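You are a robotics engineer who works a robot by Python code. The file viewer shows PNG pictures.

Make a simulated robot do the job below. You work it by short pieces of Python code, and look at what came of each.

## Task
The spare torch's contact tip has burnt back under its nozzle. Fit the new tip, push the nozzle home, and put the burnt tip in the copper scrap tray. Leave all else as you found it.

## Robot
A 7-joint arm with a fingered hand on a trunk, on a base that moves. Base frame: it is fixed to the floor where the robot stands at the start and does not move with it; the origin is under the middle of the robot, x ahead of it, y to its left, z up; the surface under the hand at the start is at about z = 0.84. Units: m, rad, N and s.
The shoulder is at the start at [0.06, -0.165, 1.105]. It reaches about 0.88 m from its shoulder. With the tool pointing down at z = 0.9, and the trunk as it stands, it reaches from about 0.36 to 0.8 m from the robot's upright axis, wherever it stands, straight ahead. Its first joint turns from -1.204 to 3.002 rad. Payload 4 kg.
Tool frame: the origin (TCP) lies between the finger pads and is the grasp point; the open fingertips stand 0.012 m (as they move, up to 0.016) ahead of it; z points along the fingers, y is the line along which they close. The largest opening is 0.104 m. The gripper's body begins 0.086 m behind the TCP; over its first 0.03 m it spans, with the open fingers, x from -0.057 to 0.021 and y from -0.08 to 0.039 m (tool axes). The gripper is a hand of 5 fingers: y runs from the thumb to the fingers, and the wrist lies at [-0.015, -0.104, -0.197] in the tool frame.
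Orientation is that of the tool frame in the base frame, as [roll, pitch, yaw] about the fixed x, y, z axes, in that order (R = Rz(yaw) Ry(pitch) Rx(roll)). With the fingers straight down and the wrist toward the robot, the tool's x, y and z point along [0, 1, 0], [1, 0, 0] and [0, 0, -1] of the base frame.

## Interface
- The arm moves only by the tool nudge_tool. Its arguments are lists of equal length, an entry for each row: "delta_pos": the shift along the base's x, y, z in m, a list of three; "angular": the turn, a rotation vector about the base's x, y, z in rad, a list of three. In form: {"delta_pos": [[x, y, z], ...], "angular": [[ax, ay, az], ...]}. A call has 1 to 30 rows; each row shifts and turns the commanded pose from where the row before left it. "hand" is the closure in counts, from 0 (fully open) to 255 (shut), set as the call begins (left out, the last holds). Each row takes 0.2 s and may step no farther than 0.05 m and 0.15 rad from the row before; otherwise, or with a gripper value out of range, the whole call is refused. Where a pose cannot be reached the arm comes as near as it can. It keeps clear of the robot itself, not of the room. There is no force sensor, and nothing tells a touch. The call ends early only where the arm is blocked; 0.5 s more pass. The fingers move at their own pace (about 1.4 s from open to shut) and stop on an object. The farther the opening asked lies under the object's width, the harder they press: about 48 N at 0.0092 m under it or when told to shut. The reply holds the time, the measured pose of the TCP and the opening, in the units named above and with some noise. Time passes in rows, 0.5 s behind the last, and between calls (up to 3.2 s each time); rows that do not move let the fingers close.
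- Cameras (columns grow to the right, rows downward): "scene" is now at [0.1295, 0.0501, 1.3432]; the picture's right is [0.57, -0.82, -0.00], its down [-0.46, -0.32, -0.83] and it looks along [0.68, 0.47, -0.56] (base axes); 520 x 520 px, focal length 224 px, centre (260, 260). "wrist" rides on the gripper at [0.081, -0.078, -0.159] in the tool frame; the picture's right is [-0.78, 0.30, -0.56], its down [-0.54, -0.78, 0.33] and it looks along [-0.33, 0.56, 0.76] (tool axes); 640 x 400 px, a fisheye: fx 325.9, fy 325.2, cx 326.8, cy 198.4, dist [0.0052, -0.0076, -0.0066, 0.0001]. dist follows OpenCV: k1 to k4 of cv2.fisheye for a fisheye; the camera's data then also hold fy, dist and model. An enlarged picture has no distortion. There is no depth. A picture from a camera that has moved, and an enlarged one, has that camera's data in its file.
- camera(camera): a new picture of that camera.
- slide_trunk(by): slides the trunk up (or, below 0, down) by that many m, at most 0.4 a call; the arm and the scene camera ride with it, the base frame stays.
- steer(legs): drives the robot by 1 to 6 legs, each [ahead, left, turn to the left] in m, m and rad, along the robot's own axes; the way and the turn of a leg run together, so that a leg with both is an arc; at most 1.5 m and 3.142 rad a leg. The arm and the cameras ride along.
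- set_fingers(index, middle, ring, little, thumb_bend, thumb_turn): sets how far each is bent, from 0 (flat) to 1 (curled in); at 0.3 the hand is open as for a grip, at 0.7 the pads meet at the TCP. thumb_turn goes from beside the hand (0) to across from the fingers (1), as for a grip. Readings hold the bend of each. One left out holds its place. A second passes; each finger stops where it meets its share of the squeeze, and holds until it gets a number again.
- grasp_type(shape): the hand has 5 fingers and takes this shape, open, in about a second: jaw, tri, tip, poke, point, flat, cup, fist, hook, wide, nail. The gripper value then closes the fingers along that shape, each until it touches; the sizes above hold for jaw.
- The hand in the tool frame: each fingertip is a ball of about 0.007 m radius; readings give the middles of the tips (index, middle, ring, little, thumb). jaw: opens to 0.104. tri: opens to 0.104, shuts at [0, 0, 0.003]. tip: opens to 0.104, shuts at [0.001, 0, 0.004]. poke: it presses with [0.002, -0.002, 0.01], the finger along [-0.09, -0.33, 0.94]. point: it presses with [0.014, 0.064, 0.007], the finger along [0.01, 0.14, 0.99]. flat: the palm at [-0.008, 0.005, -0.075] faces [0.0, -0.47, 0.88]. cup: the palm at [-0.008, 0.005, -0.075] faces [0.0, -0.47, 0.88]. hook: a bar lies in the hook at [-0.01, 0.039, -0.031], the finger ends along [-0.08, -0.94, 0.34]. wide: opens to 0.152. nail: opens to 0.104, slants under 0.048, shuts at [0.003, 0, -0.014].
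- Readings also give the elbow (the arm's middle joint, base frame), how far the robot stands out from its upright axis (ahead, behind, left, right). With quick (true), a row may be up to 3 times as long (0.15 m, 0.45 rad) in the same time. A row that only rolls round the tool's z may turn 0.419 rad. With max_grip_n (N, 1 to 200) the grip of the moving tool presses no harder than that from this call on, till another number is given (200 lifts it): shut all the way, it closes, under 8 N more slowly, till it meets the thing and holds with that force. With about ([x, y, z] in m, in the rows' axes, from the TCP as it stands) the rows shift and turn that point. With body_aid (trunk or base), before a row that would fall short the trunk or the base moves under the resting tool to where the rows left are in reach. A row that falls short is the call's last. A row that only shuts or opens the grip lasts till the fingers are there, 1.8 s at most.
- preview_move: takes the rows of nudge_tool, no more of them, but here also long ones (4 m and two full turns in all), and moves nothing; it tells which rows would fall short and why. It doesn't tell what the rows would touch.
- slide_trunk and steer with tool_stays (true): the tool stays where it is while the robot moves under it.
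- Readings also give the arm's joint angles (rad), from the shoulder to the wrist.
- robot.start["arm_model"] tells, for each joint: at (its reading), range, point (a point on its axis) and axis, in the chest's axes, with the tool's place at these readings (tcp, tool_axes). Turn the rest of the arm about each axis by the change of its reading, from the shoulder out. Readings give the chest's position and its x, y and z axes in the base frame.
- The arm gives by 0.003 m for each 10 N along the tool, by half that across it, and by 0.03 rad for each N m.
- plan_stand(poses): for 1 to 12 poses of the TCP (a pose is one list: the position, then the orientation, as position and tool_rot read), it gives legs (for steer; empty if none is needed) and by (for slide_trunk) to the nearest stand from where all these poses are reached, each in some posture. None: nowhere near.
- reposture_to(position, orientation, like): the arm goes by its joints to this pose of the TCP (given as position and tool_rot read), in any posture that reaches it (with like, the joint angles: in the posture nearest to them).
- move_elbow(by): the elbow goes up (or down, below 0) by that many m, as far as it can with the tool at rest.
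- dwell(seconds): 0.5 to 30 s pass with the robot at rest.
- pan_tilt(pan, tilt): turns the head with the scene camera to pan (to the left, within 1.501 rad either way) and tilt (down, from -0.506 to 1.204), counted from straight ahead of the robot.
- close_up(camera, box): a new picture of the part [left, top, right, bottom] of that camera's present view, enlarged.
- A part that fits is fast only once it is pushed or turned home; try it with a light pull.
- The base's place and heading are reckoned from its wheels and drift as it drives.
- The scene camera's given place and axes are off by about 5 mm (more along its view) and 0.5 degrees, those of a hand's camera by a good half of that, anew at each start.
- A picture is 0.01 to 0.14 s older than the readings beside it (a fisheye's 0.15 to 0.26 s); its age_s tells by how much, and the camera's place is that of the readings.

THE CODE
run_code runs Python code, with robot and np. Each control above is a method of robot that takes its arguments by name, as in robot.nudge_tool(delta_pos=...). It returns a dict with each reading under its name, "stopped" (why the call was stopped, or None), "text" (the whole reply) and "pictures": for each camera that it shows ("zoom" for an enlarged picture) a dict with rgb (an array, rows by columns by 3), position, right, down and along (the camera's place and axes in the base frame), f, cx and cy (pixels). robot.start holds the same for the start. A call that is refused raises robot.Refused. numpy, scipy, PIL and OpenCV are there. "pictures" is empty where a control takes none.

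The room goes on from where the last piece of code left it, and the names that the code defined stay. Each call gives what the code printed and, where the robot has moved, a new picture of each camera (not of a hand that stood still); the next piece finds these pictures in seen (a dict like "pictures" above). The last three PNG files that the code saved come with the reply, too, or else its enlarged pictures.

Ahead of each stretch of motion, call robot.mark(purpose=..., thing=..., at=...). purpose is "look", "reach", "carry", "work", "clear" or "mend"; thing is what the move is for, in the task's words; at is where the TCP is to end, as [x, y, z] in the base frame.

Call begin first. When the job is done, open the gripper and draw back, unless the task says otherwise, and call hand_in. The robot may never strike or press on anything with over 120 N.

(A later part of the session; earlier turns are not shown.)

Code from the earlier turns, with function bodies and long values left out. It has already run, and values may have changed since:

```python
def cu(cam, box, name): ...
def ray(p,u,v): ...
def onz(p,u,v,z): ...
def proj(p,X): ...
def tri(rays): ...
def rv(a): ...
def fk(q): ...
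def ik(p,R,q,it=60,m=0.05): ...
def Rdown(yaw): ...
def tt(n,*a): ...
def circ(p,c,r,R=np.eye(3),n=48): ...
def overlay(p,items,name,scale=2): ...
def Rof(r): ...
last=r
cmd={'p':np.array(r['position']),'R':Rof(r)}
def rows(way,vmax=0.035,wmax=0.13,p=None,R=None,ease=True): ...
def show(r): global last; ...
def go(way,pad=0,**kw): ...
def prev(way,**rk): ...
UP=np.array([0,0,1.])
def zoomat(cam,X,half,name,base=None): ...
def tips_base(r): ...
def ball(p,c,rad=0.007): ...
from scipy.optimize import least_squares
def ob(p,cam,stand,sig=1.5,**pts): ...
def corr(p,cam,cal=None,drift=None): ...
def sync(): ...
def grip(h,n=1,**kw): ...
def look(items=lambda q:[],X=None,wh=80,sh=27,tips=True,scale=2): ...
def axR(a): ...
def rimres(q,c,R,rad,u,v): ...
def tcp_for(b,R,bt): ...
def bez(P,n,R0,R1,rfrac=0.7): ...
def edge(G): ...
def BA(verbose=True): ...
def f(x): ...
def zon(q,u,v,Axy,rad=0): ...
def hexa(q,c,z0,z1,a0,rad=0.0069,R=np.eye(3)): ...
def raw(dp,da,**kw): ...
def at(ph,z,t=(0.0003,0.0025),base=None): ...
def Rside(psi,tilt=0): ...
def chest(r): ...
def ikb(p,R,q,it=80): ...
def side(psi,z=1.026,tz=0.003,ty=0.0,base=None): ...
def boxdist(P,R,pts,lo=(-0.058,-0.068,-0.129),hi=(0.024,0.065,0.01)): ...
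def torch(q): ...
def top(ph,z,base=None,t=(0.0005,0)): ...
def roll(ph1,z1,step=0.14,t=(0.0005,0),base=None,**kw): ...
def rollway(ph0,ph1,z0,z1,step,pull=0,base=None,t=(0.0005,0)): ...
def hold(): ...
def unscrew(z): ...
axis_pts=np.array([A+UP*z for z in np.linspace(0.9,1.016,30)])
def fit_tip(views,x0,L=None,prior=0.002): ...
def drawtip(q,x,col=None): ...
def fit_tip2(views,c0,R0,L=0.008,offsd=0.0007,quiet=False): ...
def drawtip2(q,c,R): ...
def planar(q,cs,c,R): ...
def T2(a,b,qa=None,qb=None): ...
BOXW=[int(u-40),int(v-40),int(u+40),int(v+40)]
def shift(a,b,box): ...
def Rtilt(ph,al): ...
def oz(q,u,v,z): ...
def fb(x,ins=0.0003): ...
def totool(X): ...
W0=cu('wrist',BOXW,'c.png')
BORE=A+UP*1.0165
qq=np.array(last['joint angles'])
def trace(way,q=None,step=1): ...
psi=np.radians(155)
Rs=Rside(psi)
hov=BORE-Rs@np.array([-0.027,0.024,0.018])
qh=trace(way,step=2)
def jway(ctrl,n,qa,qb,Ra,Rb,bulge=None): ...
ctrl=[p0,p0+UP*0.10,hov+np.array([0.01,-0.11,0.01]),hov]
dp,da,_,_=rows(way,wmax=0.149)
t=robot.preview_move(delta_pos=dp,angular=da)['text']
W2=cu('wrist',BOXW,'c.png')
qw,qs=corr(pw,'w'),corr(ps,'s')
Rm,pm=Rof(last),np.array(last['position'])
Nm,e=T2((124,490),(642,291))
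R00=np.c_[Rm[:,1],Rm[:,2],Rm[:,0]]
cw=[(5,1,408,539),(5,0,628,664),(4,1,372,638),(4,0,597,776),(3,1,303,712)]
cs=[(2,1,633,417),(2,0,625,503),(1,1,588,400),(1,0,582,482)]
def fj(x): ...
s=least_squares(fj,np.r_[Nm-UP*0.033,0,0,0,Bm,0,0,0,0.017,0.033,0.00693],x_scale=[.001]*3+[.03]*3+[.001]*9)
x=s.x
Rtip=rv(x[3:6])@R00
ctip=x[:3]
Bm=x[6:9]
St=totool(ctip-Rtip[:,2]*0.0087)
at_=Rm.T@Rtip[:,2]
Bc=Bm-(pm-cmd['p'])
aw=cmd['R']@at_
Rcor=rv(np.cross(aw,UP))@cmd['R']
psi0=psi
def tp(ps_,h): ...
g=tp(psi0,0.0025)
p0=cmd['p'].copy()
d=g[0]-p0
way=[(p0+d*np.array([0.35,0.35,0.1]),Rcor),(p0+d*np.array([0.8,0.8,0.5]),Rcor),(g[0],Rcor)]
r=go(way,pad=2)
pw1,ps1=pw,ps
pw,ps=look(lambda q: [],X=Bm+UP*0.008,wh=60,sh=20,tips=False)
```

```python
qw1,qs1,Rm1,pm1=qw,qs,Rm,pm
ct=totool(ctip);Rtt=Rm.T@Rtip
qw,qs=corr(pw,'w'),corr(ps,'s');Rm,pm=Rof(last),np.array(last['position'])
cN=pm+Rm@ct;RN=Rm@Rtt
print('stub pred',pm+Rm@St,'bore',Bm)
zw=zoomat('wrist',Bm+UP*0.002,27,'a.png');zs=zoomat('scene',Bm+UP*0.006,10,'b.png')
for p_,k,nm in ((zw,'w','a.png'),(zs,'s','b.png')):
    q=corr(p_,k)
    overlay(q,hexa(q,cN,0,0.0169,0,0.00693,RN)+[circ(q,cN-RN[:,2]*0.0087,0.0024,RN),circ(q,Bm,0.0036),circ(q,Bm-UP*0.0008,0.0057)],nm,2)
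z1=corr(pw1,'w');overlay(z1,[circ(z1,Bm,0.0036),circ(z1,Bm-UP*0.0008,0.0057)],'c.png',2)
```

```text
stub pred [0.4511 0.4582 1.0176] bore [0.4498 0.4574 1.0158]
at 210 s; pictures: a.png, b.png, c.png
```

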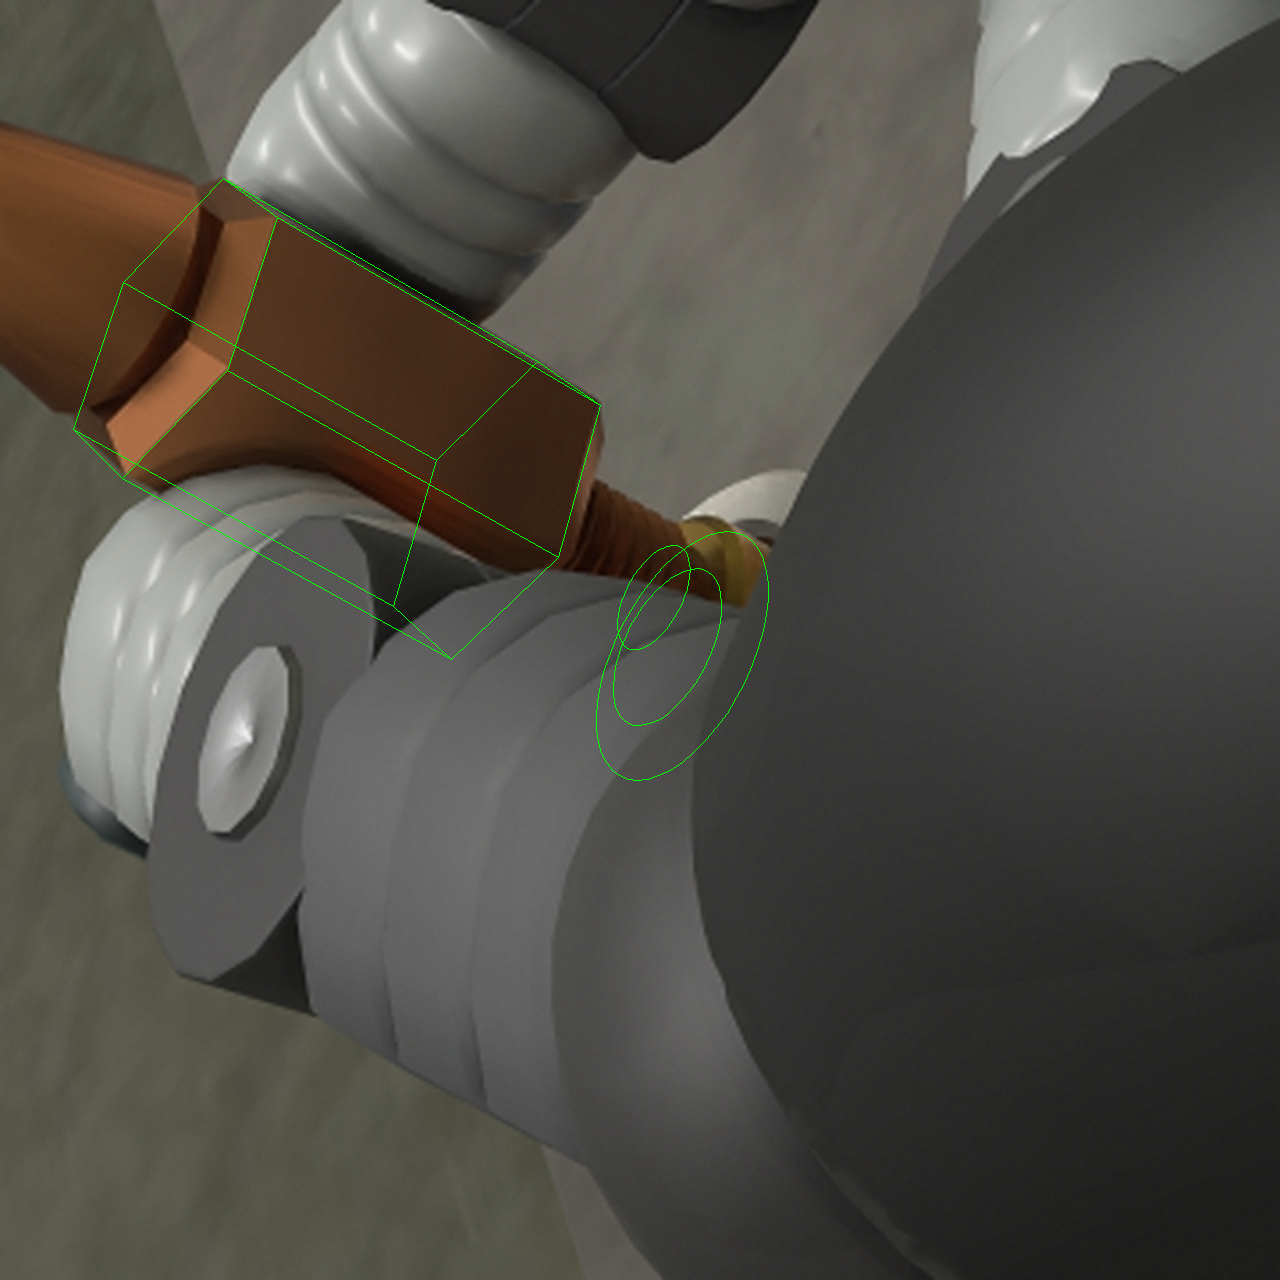

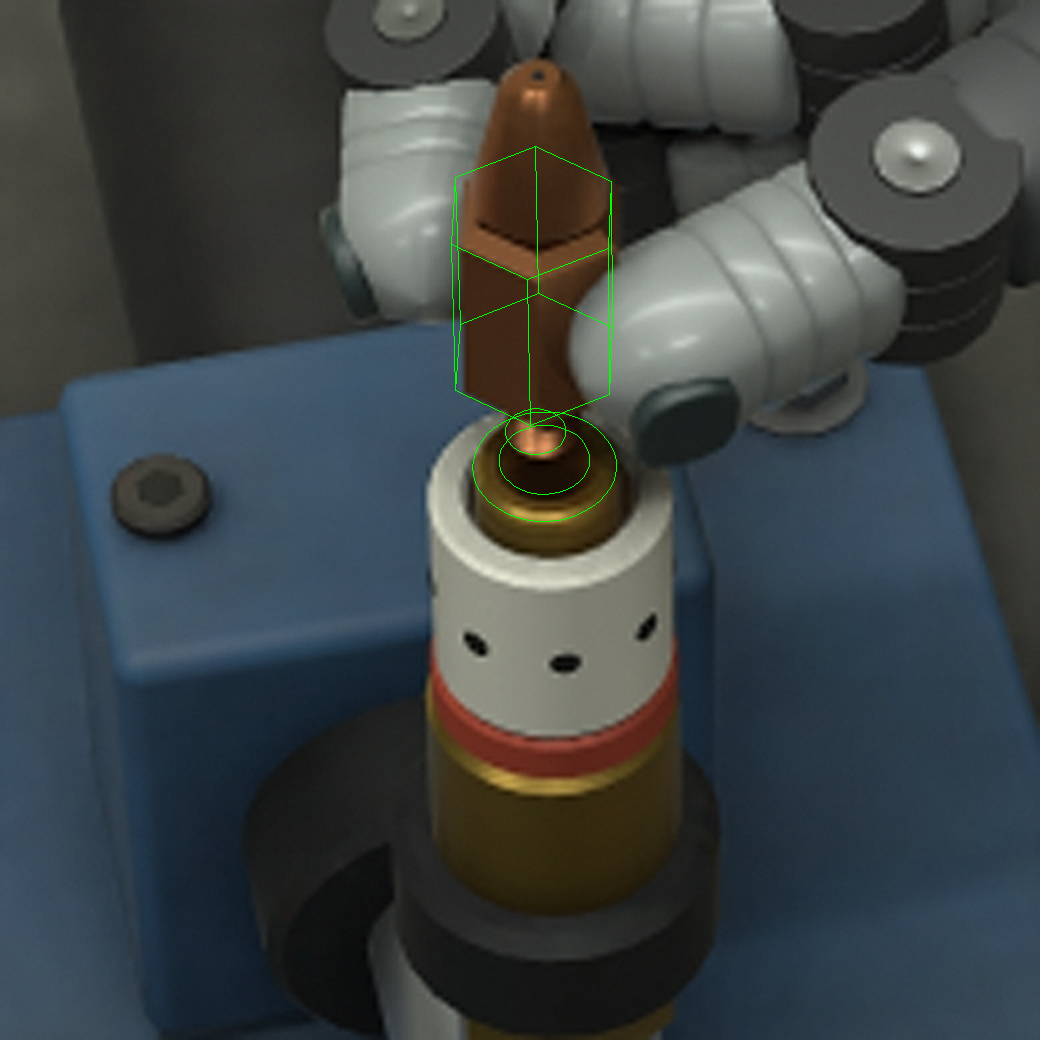

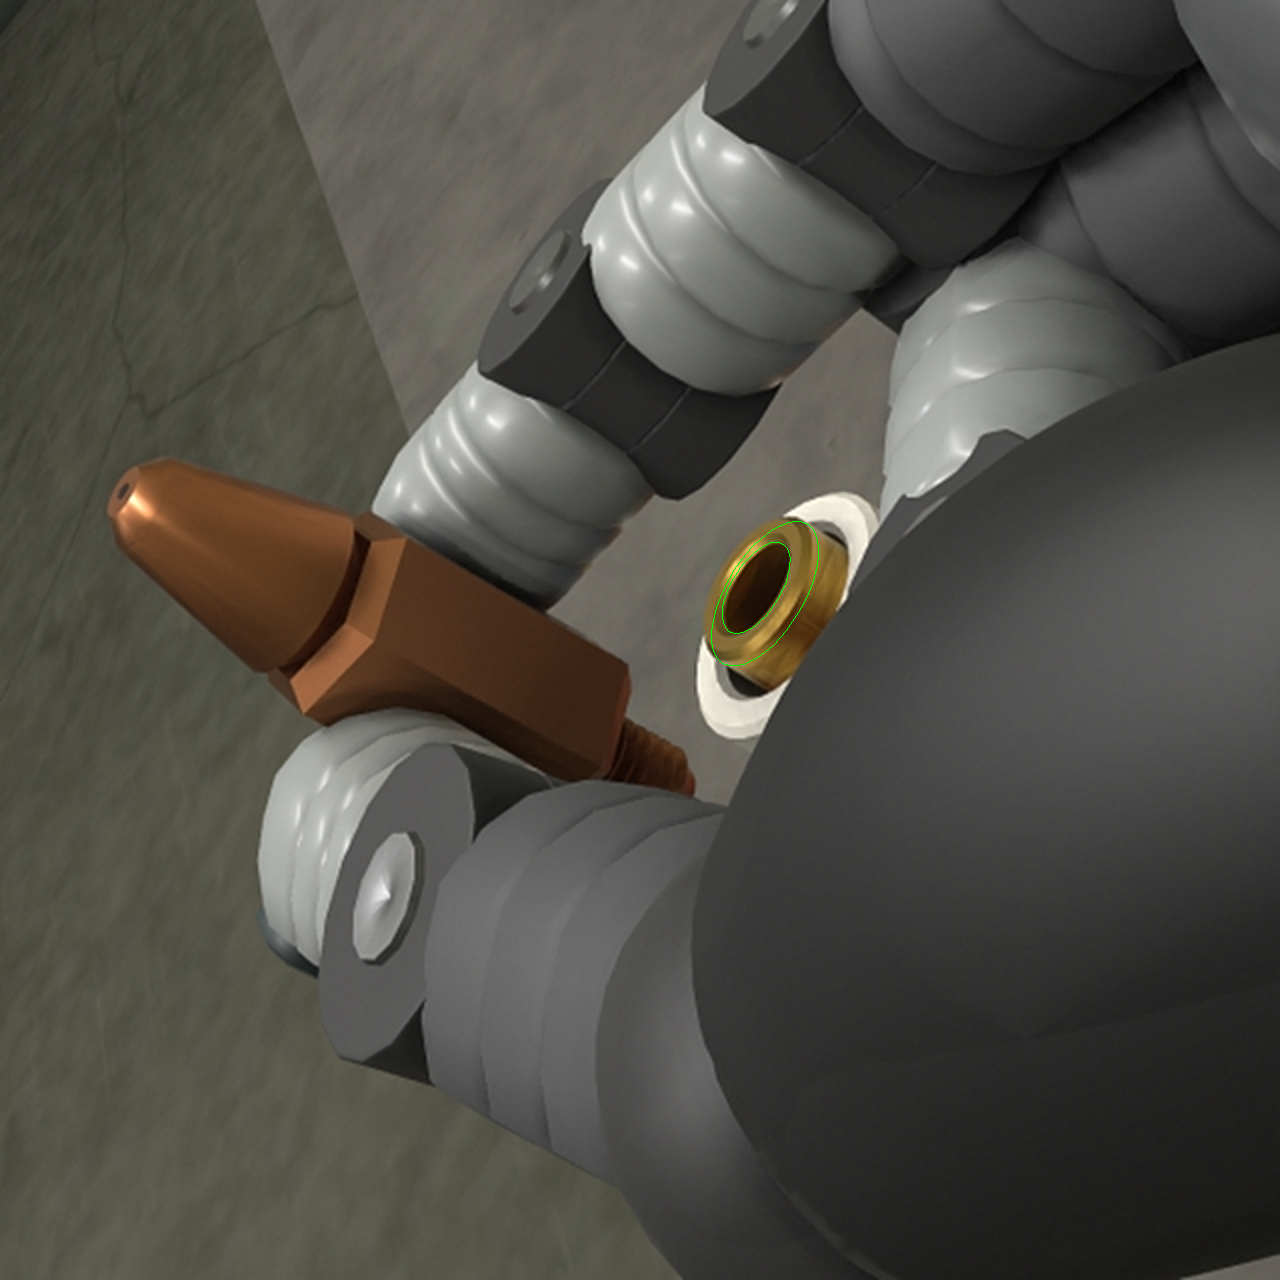

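```python
qa,qb=corr(zw,'w'),corr(zs,'s')
def fd(d): return np.r_[proj(qa,Bm+d)-proj(qa,Bm)-np.array([-12,-9])/2,proj(qb,Bm+d)-proj(qb,Bm)-np.array([-6,0])/2]
s=least_squares(fd,np.zeros(3),x_scale=.001);dB=s.x;print(dB,np.round(s.fun,1),np.sqrt(np.diag(np.linalg.inv(s.jac.T@s.jac))))
off=Bm+dB-(pm+Rm@St);print('stub->bore',off)
# the same from the scene picture alone, taking the height as commanded
```

```text
[-0.0003  0.0005  0.0004] [ 0.   0.2 -0.3 -0.3] [0.0001 0.0001 0.0001]
stub->bore [-0.0016 -0.0004 -0.0014]
at 210 s; pictures: none, as the robot has not moved
```

```python
Bc=cmd['p']+cmd['R']@St+off*np.array([0.95,1,1]);print(Bc)
r=go([tp(psi0,0.0012),tp(psi0,-0.0005),tp(psi0,-0.003)],pad=1);print(r['fingertips'])
BOXT=[289,222,369,302]
W3=cu('wrist',BOXW,'c.png');print('hex',shift(W2,W3,(170,250,260,360)),'nose',shift(W2,W3,(20,220,150,300)),'stub end',shift(W2,W3,(330,340,380,430)))
pw,ps=look(lambda q: [],X=Bm+UP*0.006,wh=27,sh=14,tips=False)
```

```text
[0.4499 0.4566 1.0184]
t 210.4 stop None pos [0.4535 0.4558 1.0307] err [ 0.0005  0.0006 -0.001 ] yaw 1.134 rerr [ 0.0012  0.0037 -0.0007] w 0.0081
  q [0.745, 0.705, -0.78, 1.23, 2.508, -1.429, -0.026] elbow [0.3198, 0.106, 1.051] bend [0.66, 1.0, 1.0, 1.0, 0.66, 1.0]
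[[0.0004, 0.0108, 0.0041], [-0.0087, -0.0021, -0.0579], [-0.0249, -0.0043, -0.0647], [-0.037, -0.0053, -0.0704], [0.002, -0.01, 0.0022]]
hex (3, -12, 0.887) nose (6, -15, 0.958) stub end (2, -7, 0.941)
at 210 s; pictures: scene, wrist, c.png, a.png, b.png
```

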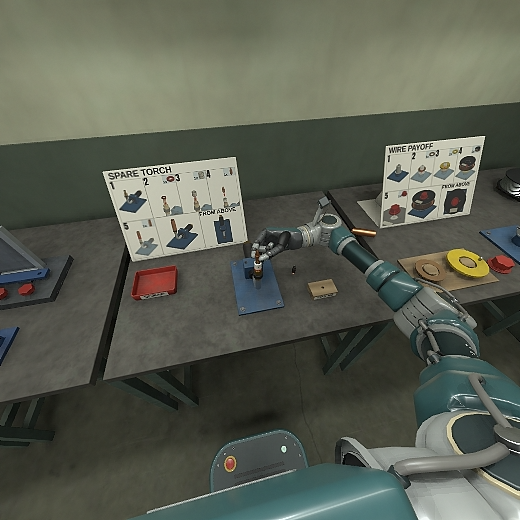

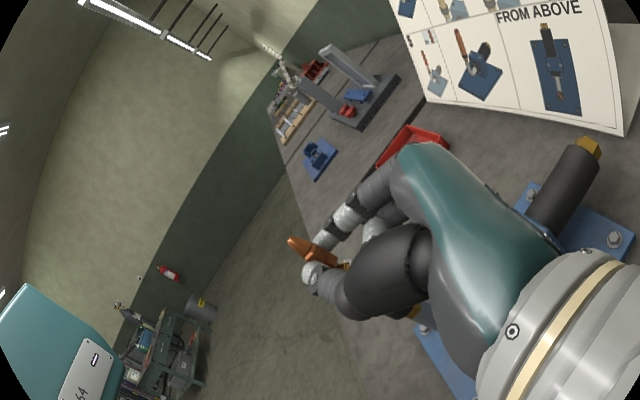

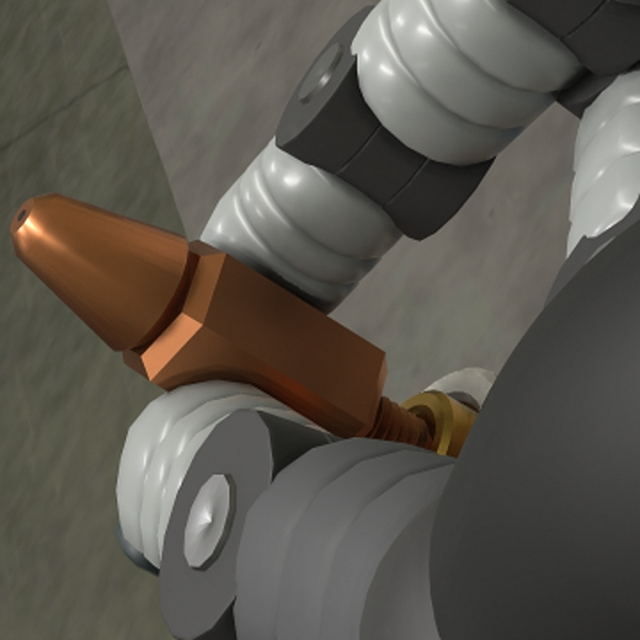

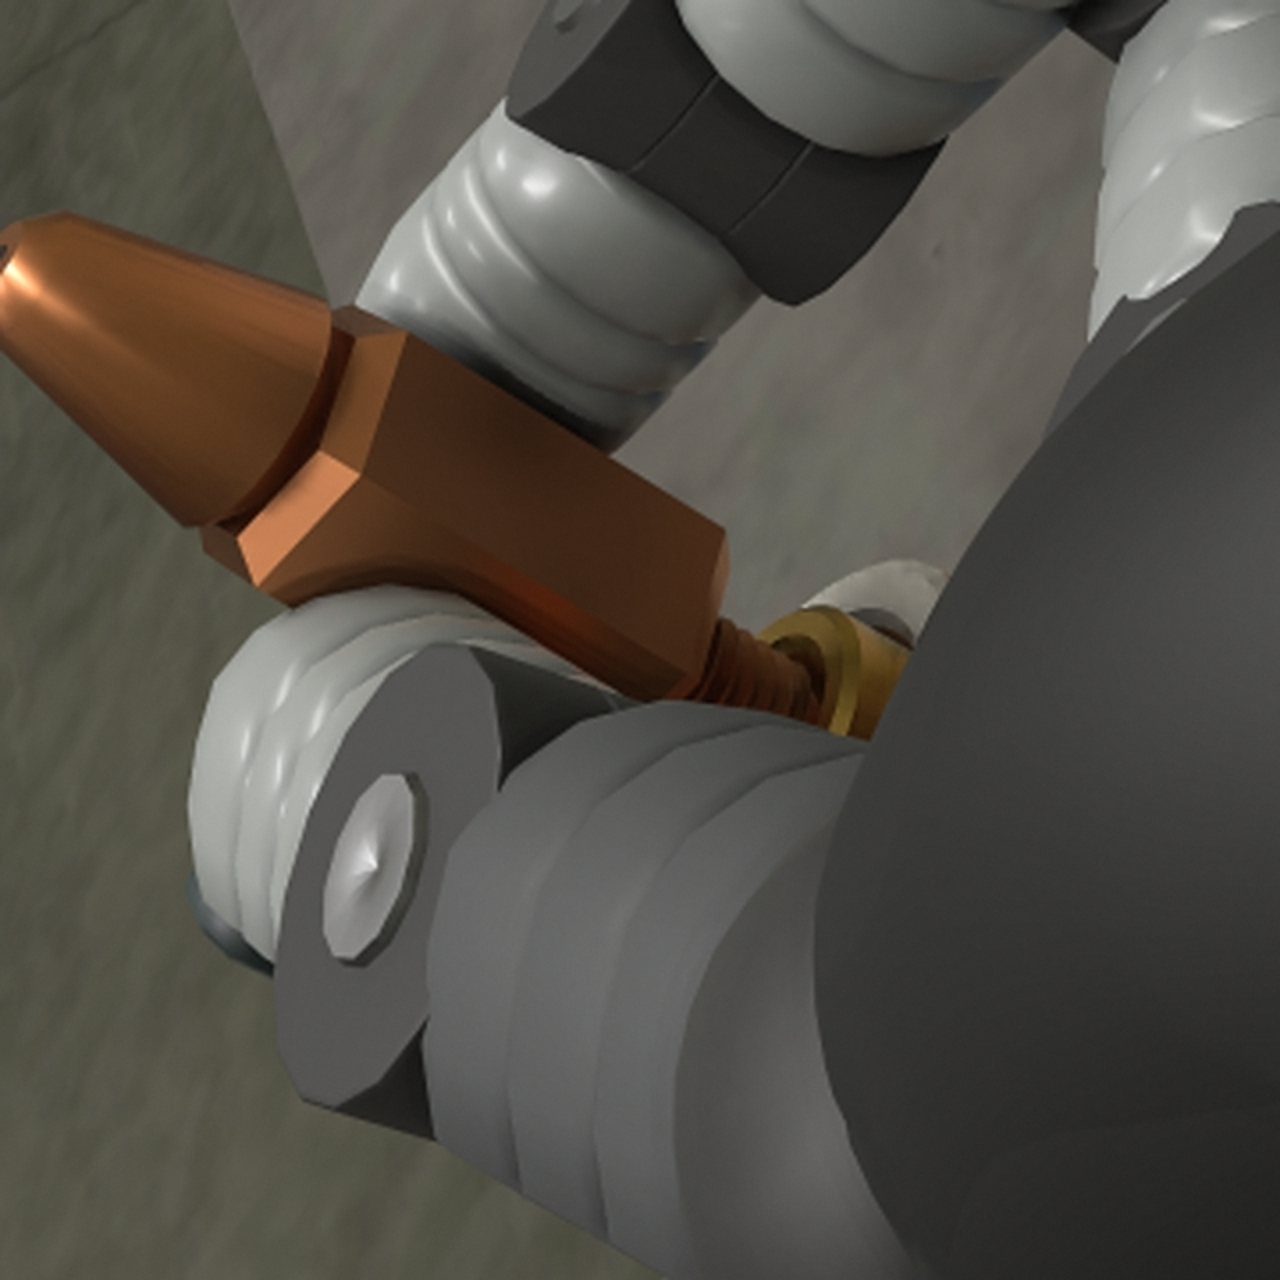

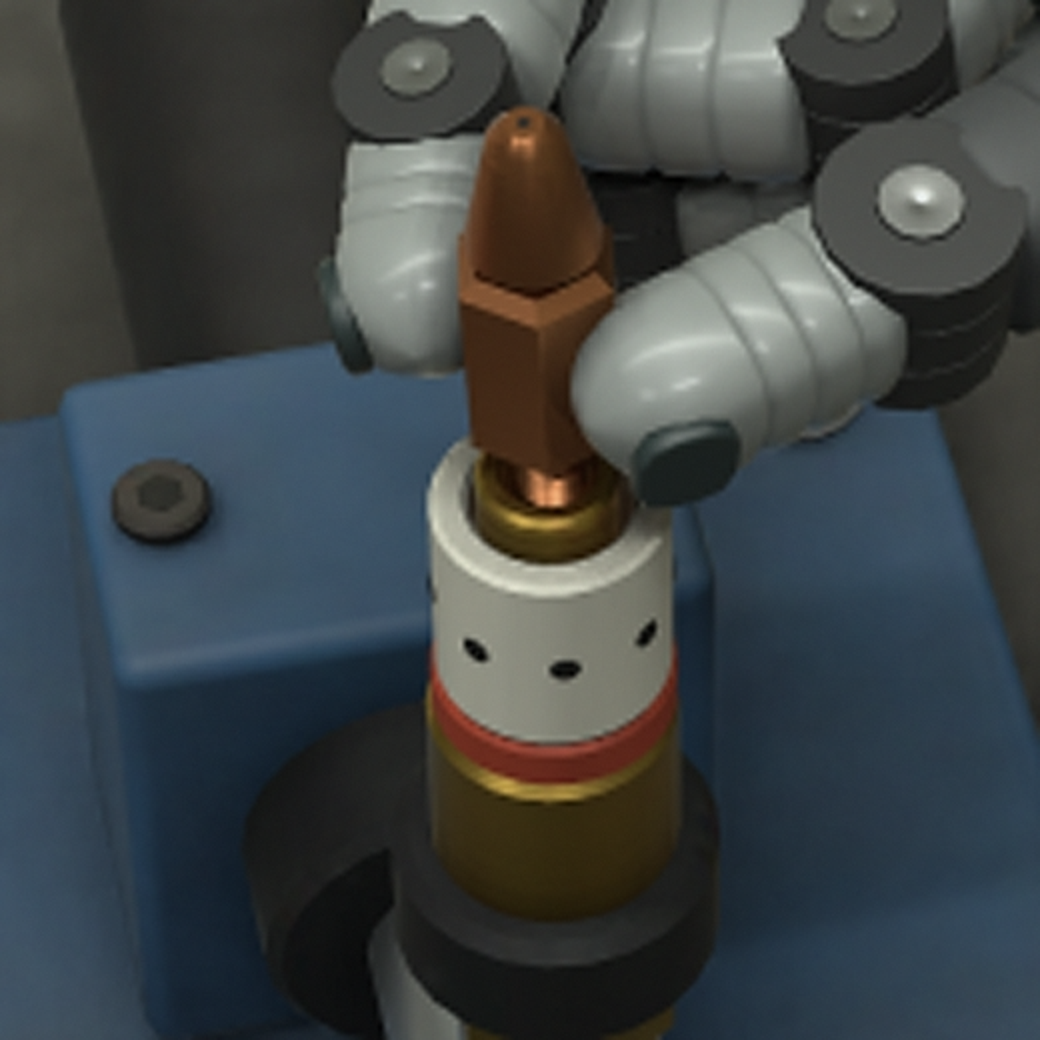

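```python
zw=zoomat('wrist',Bm+UP*0.016,40,'a.png');zs=zoomat('scene',Bm+UP*0.008,14,'b.png')
qa,qb=corr(zw,'w'),corr(zs,'s');Rm,pm=Rof(last),np.array(last['position'])
cN=pm+Rm@ct;RN=Rm@Rtt
for q,nm in ((qa,'a.png'),(qb,'b.png')):
    overlay(q,[circ(q,Bm,0.0036),circ(q,Bm-UP*0.0008,0.0057)],nm,2)
```

```text
at 210 s; pictures: a.png, b.png
```

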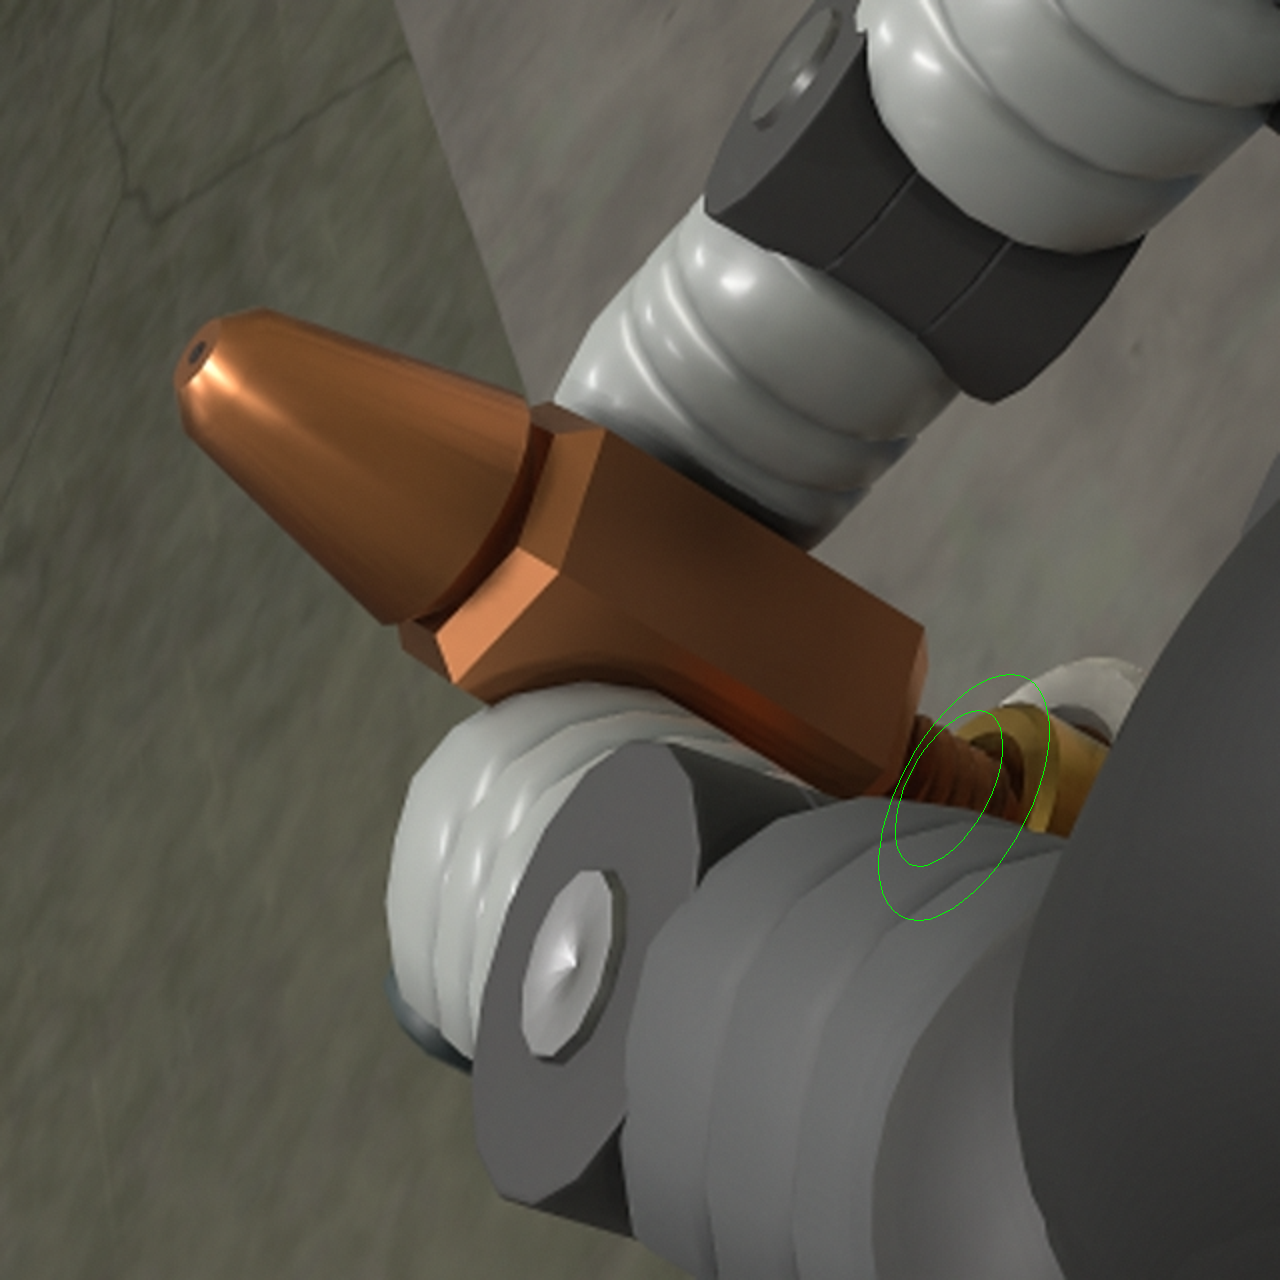

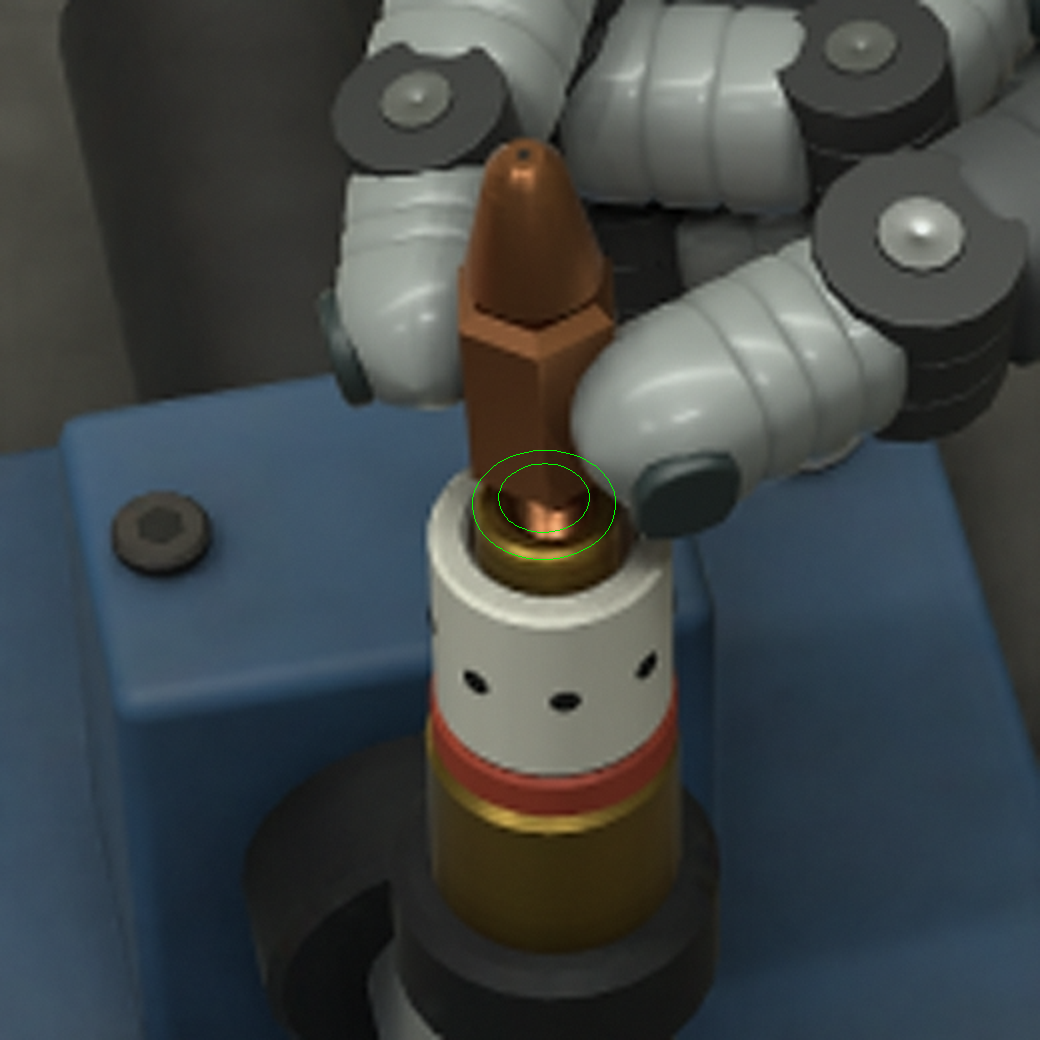

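```python
def fitrel(qa,cw,nw,bw,qb,cs,ns,bs,c0,R00,B0):
    def fj(x):
        R=rv(x[3:6])@R00;o=[]
        for i,(q,cc,nose,bore,w) in enumerate(((qa,cw,nw,bw,0.7),(qb,cs,ns,bs,0.7))):
            off=x[9:12]*i;c_=x[:3]+off
            for k,tp_,u,v in cc:
                a=k*np.pi/3;o+=list(w*(proj(q,c_+R@np.array([0.0069*np.cos(a),0.0069*np.sin(a),0.0169*tp_]))-np.array([u,v])/2))
            if nose: o+=list(2*w*(proj(q,c_+R[:,2]*0.0323)-np.array(nose)/2))
            if bore: o+=list(w*(proj(q,x[6:9]+off)-np.array(bore)/2))
        return o+list(x[9:12]/0.001)+list((x[6:9]-B0)/0.002)
    s=least_squares(fj,np.r_[c0,0,0,0,B0,0,0,0],x_scale=[.001]*3+[.03]*3+[.001]*6)
    x=s.x;R=rv(x[3:6])@R00;print('res',np.round(s.fun,1))
    print('c-bore',x[:3]-x[6:9],'stub-bore',x[:3]-R[:,2]*0.0087-x[6:9],'axis',R[:,2],'bore',x[6:9],'off',x[9:12],'az %.1f'%np.degrees(np.arctan2(R[1,0],R[0,0])))
    return x[:3],R,x[6:9]
c2,R2,B2=fitrel(qa,[(5,1,606,431),(5,0,923,627),(4,1,558,574),(4,0,877,768),(3,1,452,682),(0,1,551,402)],(197,353),(971,811),
  qb,[(2,1,541,362),(2,0,545,507),(1,1,461,334),(1,0,470,477)],(523,155),(547,498),cN,RN,Bm)
print('tool: c',totool(c2),'was',ct,'axis',Rm.T@R2[:,2],'was',Rtt[:,2])
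```

```text
res [-0.4 -1.1 -0.5  0.2 -0.5 -0.9  1.6  1.2 -0.2  0.8 -0.6 -0.1  0.3  0.2
 -0.1 -0.6 -1.6 -0.4  0.9  0.  -1.3 -0.8  0.1  0.3  0.6  0.1  0.8  0.8
  0.7  0.   0.4 -0.1 -0.2 -0.7]
c-bore [-0.0007  0.0001  0.0079] stub-bore [-0.0007 -0.0002 -0.0008] axis [0.0098 0.0396 0.9992] bore [0.4497 0.457  1.0145] off [0.0007 0.     0.0004] az 69.8
tool: c [-0.0083 -0.0004  0.0046] was [-0.0076  0.0002  0.0035] axis [0.9999 0.0107 0.0024] was [ 0.9995 -0.0288 -0.0093]
at 210 s; pictures: none, as the robot has not moved
```

```python
Bc=Bc+np.array([0.0007,0.0001,0])
robot.mark(purpose='mend',thing='new tip',at=[float(x) for x in tp(psi0,-0.004)[0]])
g=tp(psi0,-0.0002)
r=go([(cmd['p']+UP*0.002,Rcor),g],pad=2);print(r['fingertips'])
zw=zoomat('wrist',Bm+UP*0.016,40,'a.png');zs=zoomat('scene',Bm+UP*0.008,14,'b.png')
qa,qb=corr(zw,'w'),corr(zs,'s');Rm,pm=Rof(last),np.array(last['position'])
for q,nm in ((qa,'a.png'),(qb,'b.png')):
    overlay(q,[circ(q,Bm,0.0036),circ(q,Bm-UP*0.0008,0.0057)],nm,2)
```

```text
t 211.3 stop None pos [0.4542 0.4561 1.0338] err [ 0.0005  0.0008 -0.0007] yaw 1.137 rerr [-0.0002  0.0016  0.0023] w 0.008
  q [0.749, 0.707, -0.778, 1.234, 2.508, -1.429, -0.023] elbow [0.3183, 0.1052, 1.0491] bend [0.66, 1.0, 1.0, 1.0, 0.66, 1.0]
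[[0.0004, 0.0108, 0.0041], [-0.0087, -0.0021, -0.0579], [-0.0249, -0.0043, -0.0647], [-0.037, -0.0053, -0.0704], [0.0017, -0.0123, 0.0023]]
at 211 s; pictures: scene, wrist, a.png, b.png
```

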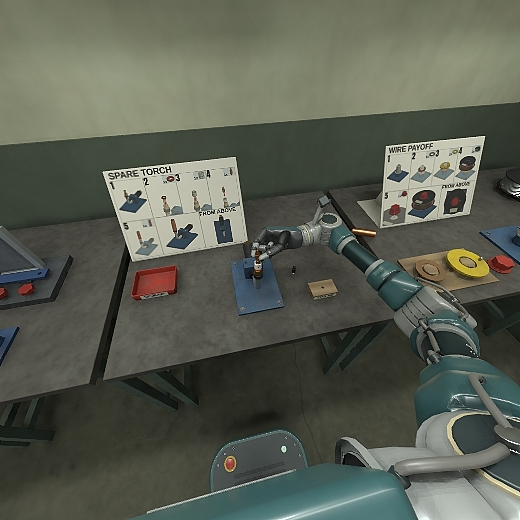

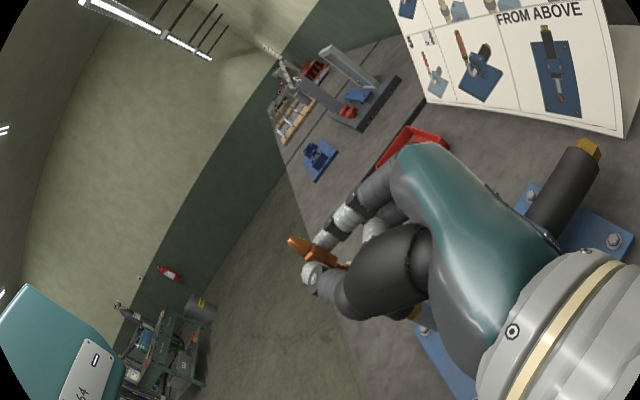

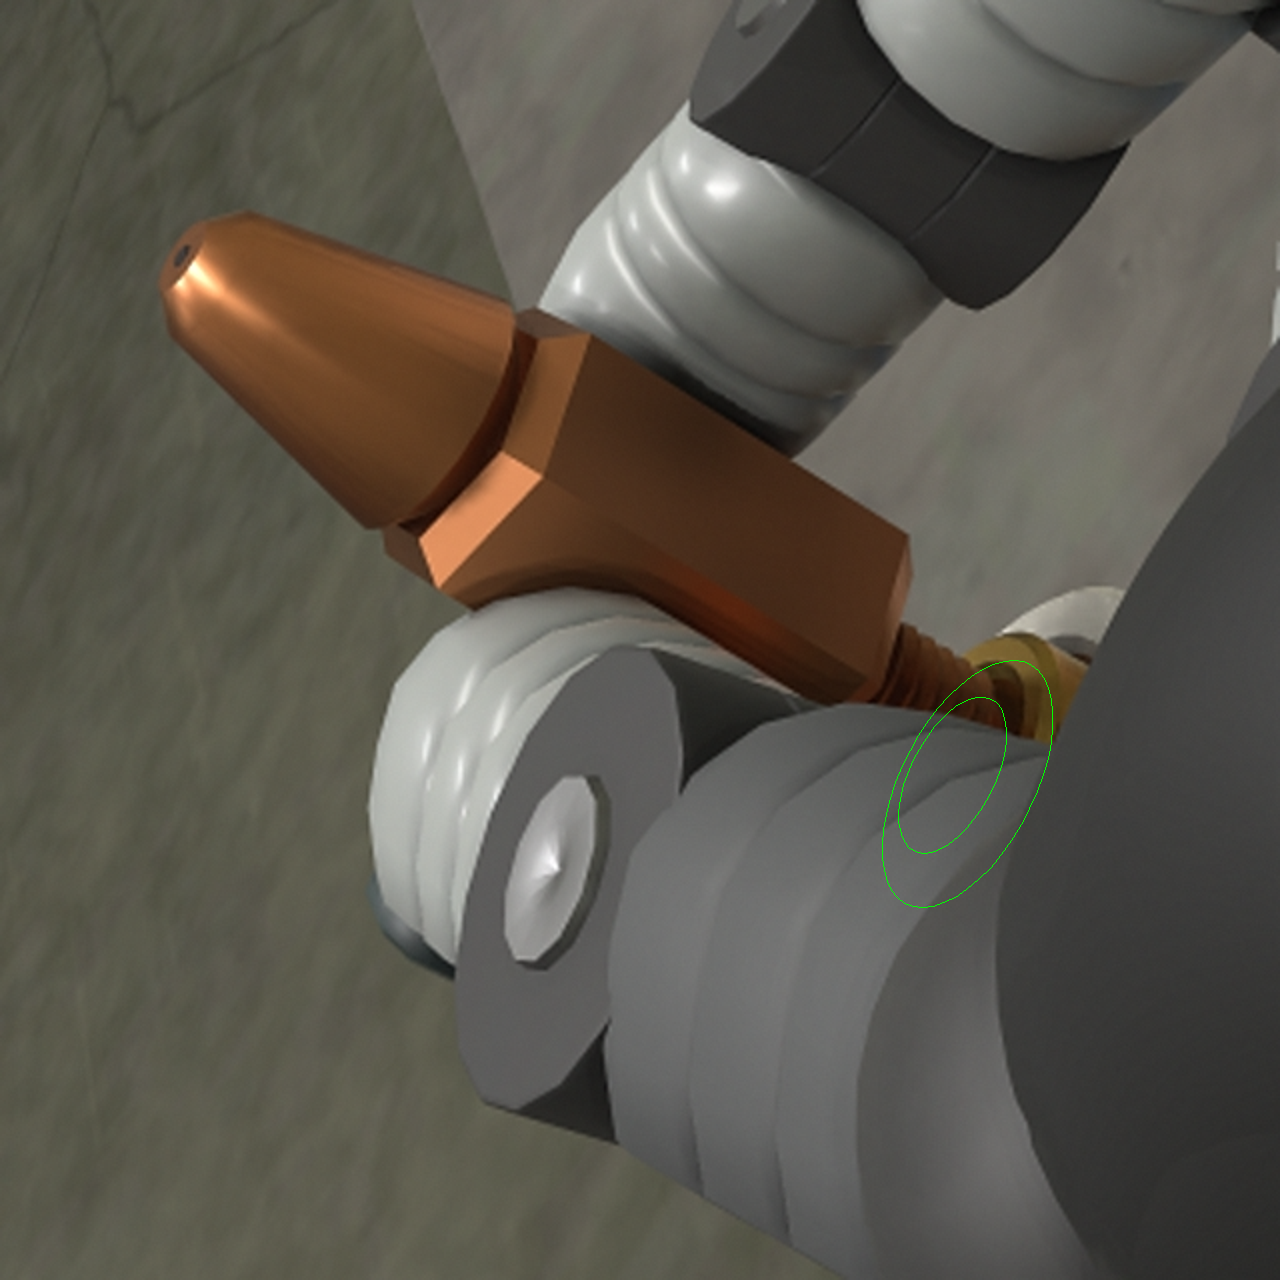

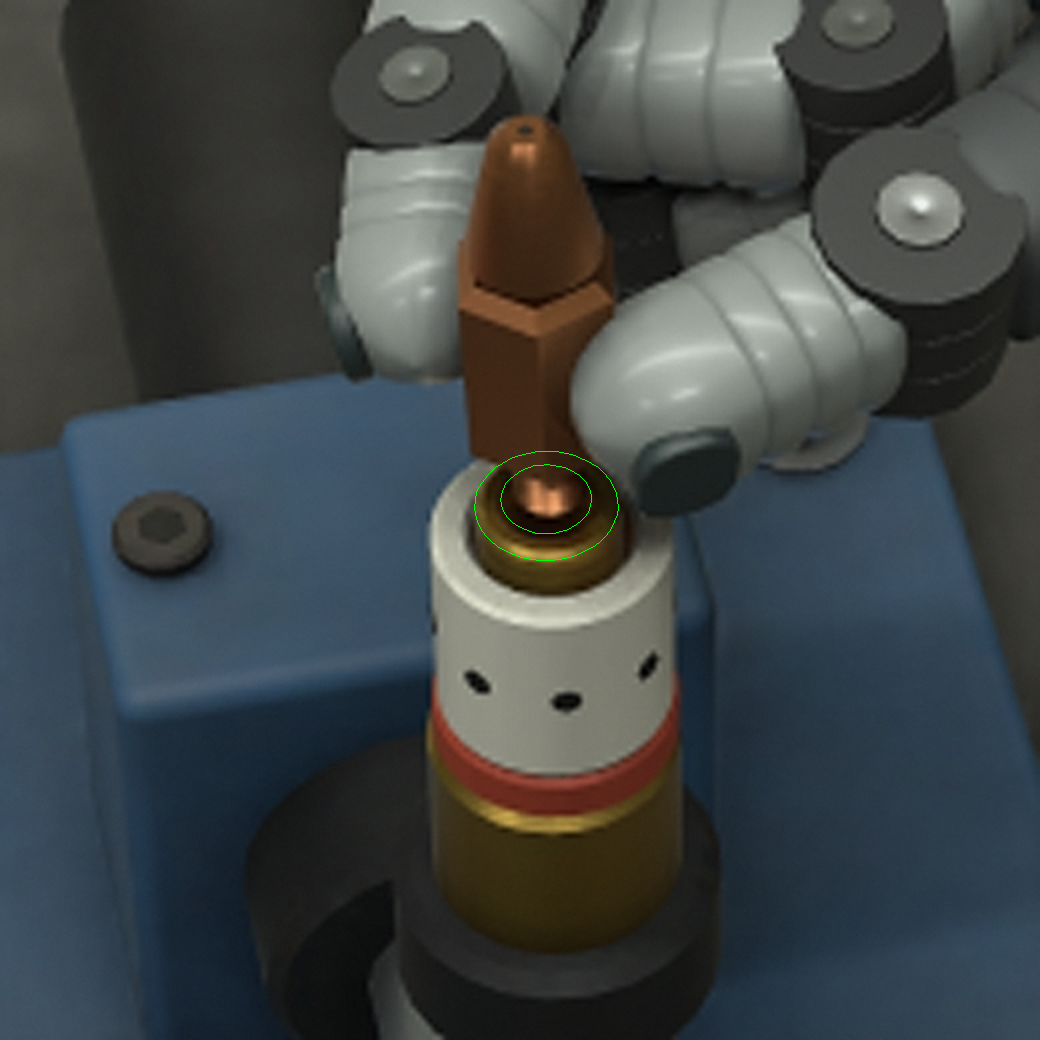

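```python
c3,R3,B3=fitrel(qa,[(5,1,591,335),(5,0,908,535),(4,1,543,477),(4,0,862,675),(3,1,438,586),(0,1,536,307)],(182,256),(969,743),
  qb,[(2,1,539,336),(2,0,544,482),(1,1,461,309),(1,0,470,453)],(525,131),(547,498),pm+Rm@ct,Rm@Rtt,Bm)
print('tool: c',totool(c3),'axis',Rm.T@R3[:,2])
```

```text
res [-0.2 -0.8 -0.5 -0.7 -0.5 -0.1  1.4  0.8 -0.8  1.  -0.4 -0.5  0.6  0.3
 -0.1 -0.3 -0.8  0.2  1.2  0.6 -1.1 -0.7  0.1  0.4 -0.  -0.5  0.4  0.5
 -0.3 -1.1 -0.9  0.6  0.5 -0. ]
c-bore [0.0003 0.0001 0.0095] stub-bore [ 0.0002 -0.0002  0.0008] axis [0.0115 0.0384 0.9992] bore [0.451  0.4584 1.0158] off [-0.0003 -0.0011 -0.0009] az 69.4
tool: c [-0.0085  0.0012  0.0038] axis [ 0.9999  0.0099 -0.0022]
at 211 s; pictures: none, as the robot has not moved
```

```python
St=totool(c3-R3[:,2]*0.0087);at_=Rm.T@R3[:,2]
Bc=cmd['p']+cmd['R']@St-(c3-R3[:,2]*0.0087-B3)
robot.mark(purpose='carry',thing='new tip',at=[float(x) for x in tp(psi0,-0.004)[0]])
W4=cu('wrist',BOXW,'c.png')
r=go([tp(psi0,-0.0008),tp(psi0,-0.0025)],pad=2);print(r['fingertips'])
def chk(ref):
    W=cu('wrist',BOXW,'c.png');print('hex',shift(ref,W,(170,250,260,360)),'nose',shift(ref,W,(20,200,150,290)),'hex end',shift(ref,W,(330,330,390,400)));return W
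W5=chk(W4)
def both():
    global zw,zs,qa,qb,Rm,pm
    zw=zoomat('wrist',Bm+UP*0.016,40,'a.png');zs=zoomat('scene',Bm+UP*0.008,14,'b.png')
    qa,qb=corr(zw,'w'),corr(zs,'s');Rm,pm=Rof(last),np.array(last['position'])
    for q,nm in ((qa,'a.png'),(qb,'b.png')): overlay(q,[],nm,2)
both()
```

```text
t 212.2 stop None pos [0.4543 0.456  1.0309] err [ 0.0008  0.0005 -0.0003] yaw 1.137 rerr [0.0016 0.0008 0.0023] w 0.0078
  q [0.745, 0.703, -0.78, 1.225, 2.506, -1.431, -0.03] elbow [0.3175, 0.108, 1.0491] bend [0.67, 1.0, 1.0, 1.0, 0.66, 1.0]
[[0.0004, 0.0108, 0.0041], [-0.0087, -0.0021, -0.0579], [-0.0249, -0.0043, -0.0647], [-0.037, -0.0053, -0.0704], [-0.0003, -0.0119, 0.0027]]
hex (-3, 16, 0.953) nose (-6, 20, 0.963) hex end (-3, 7, 0.94)
at 212 s; pictures: scene, wrist, c.png, a.png, b.png
```

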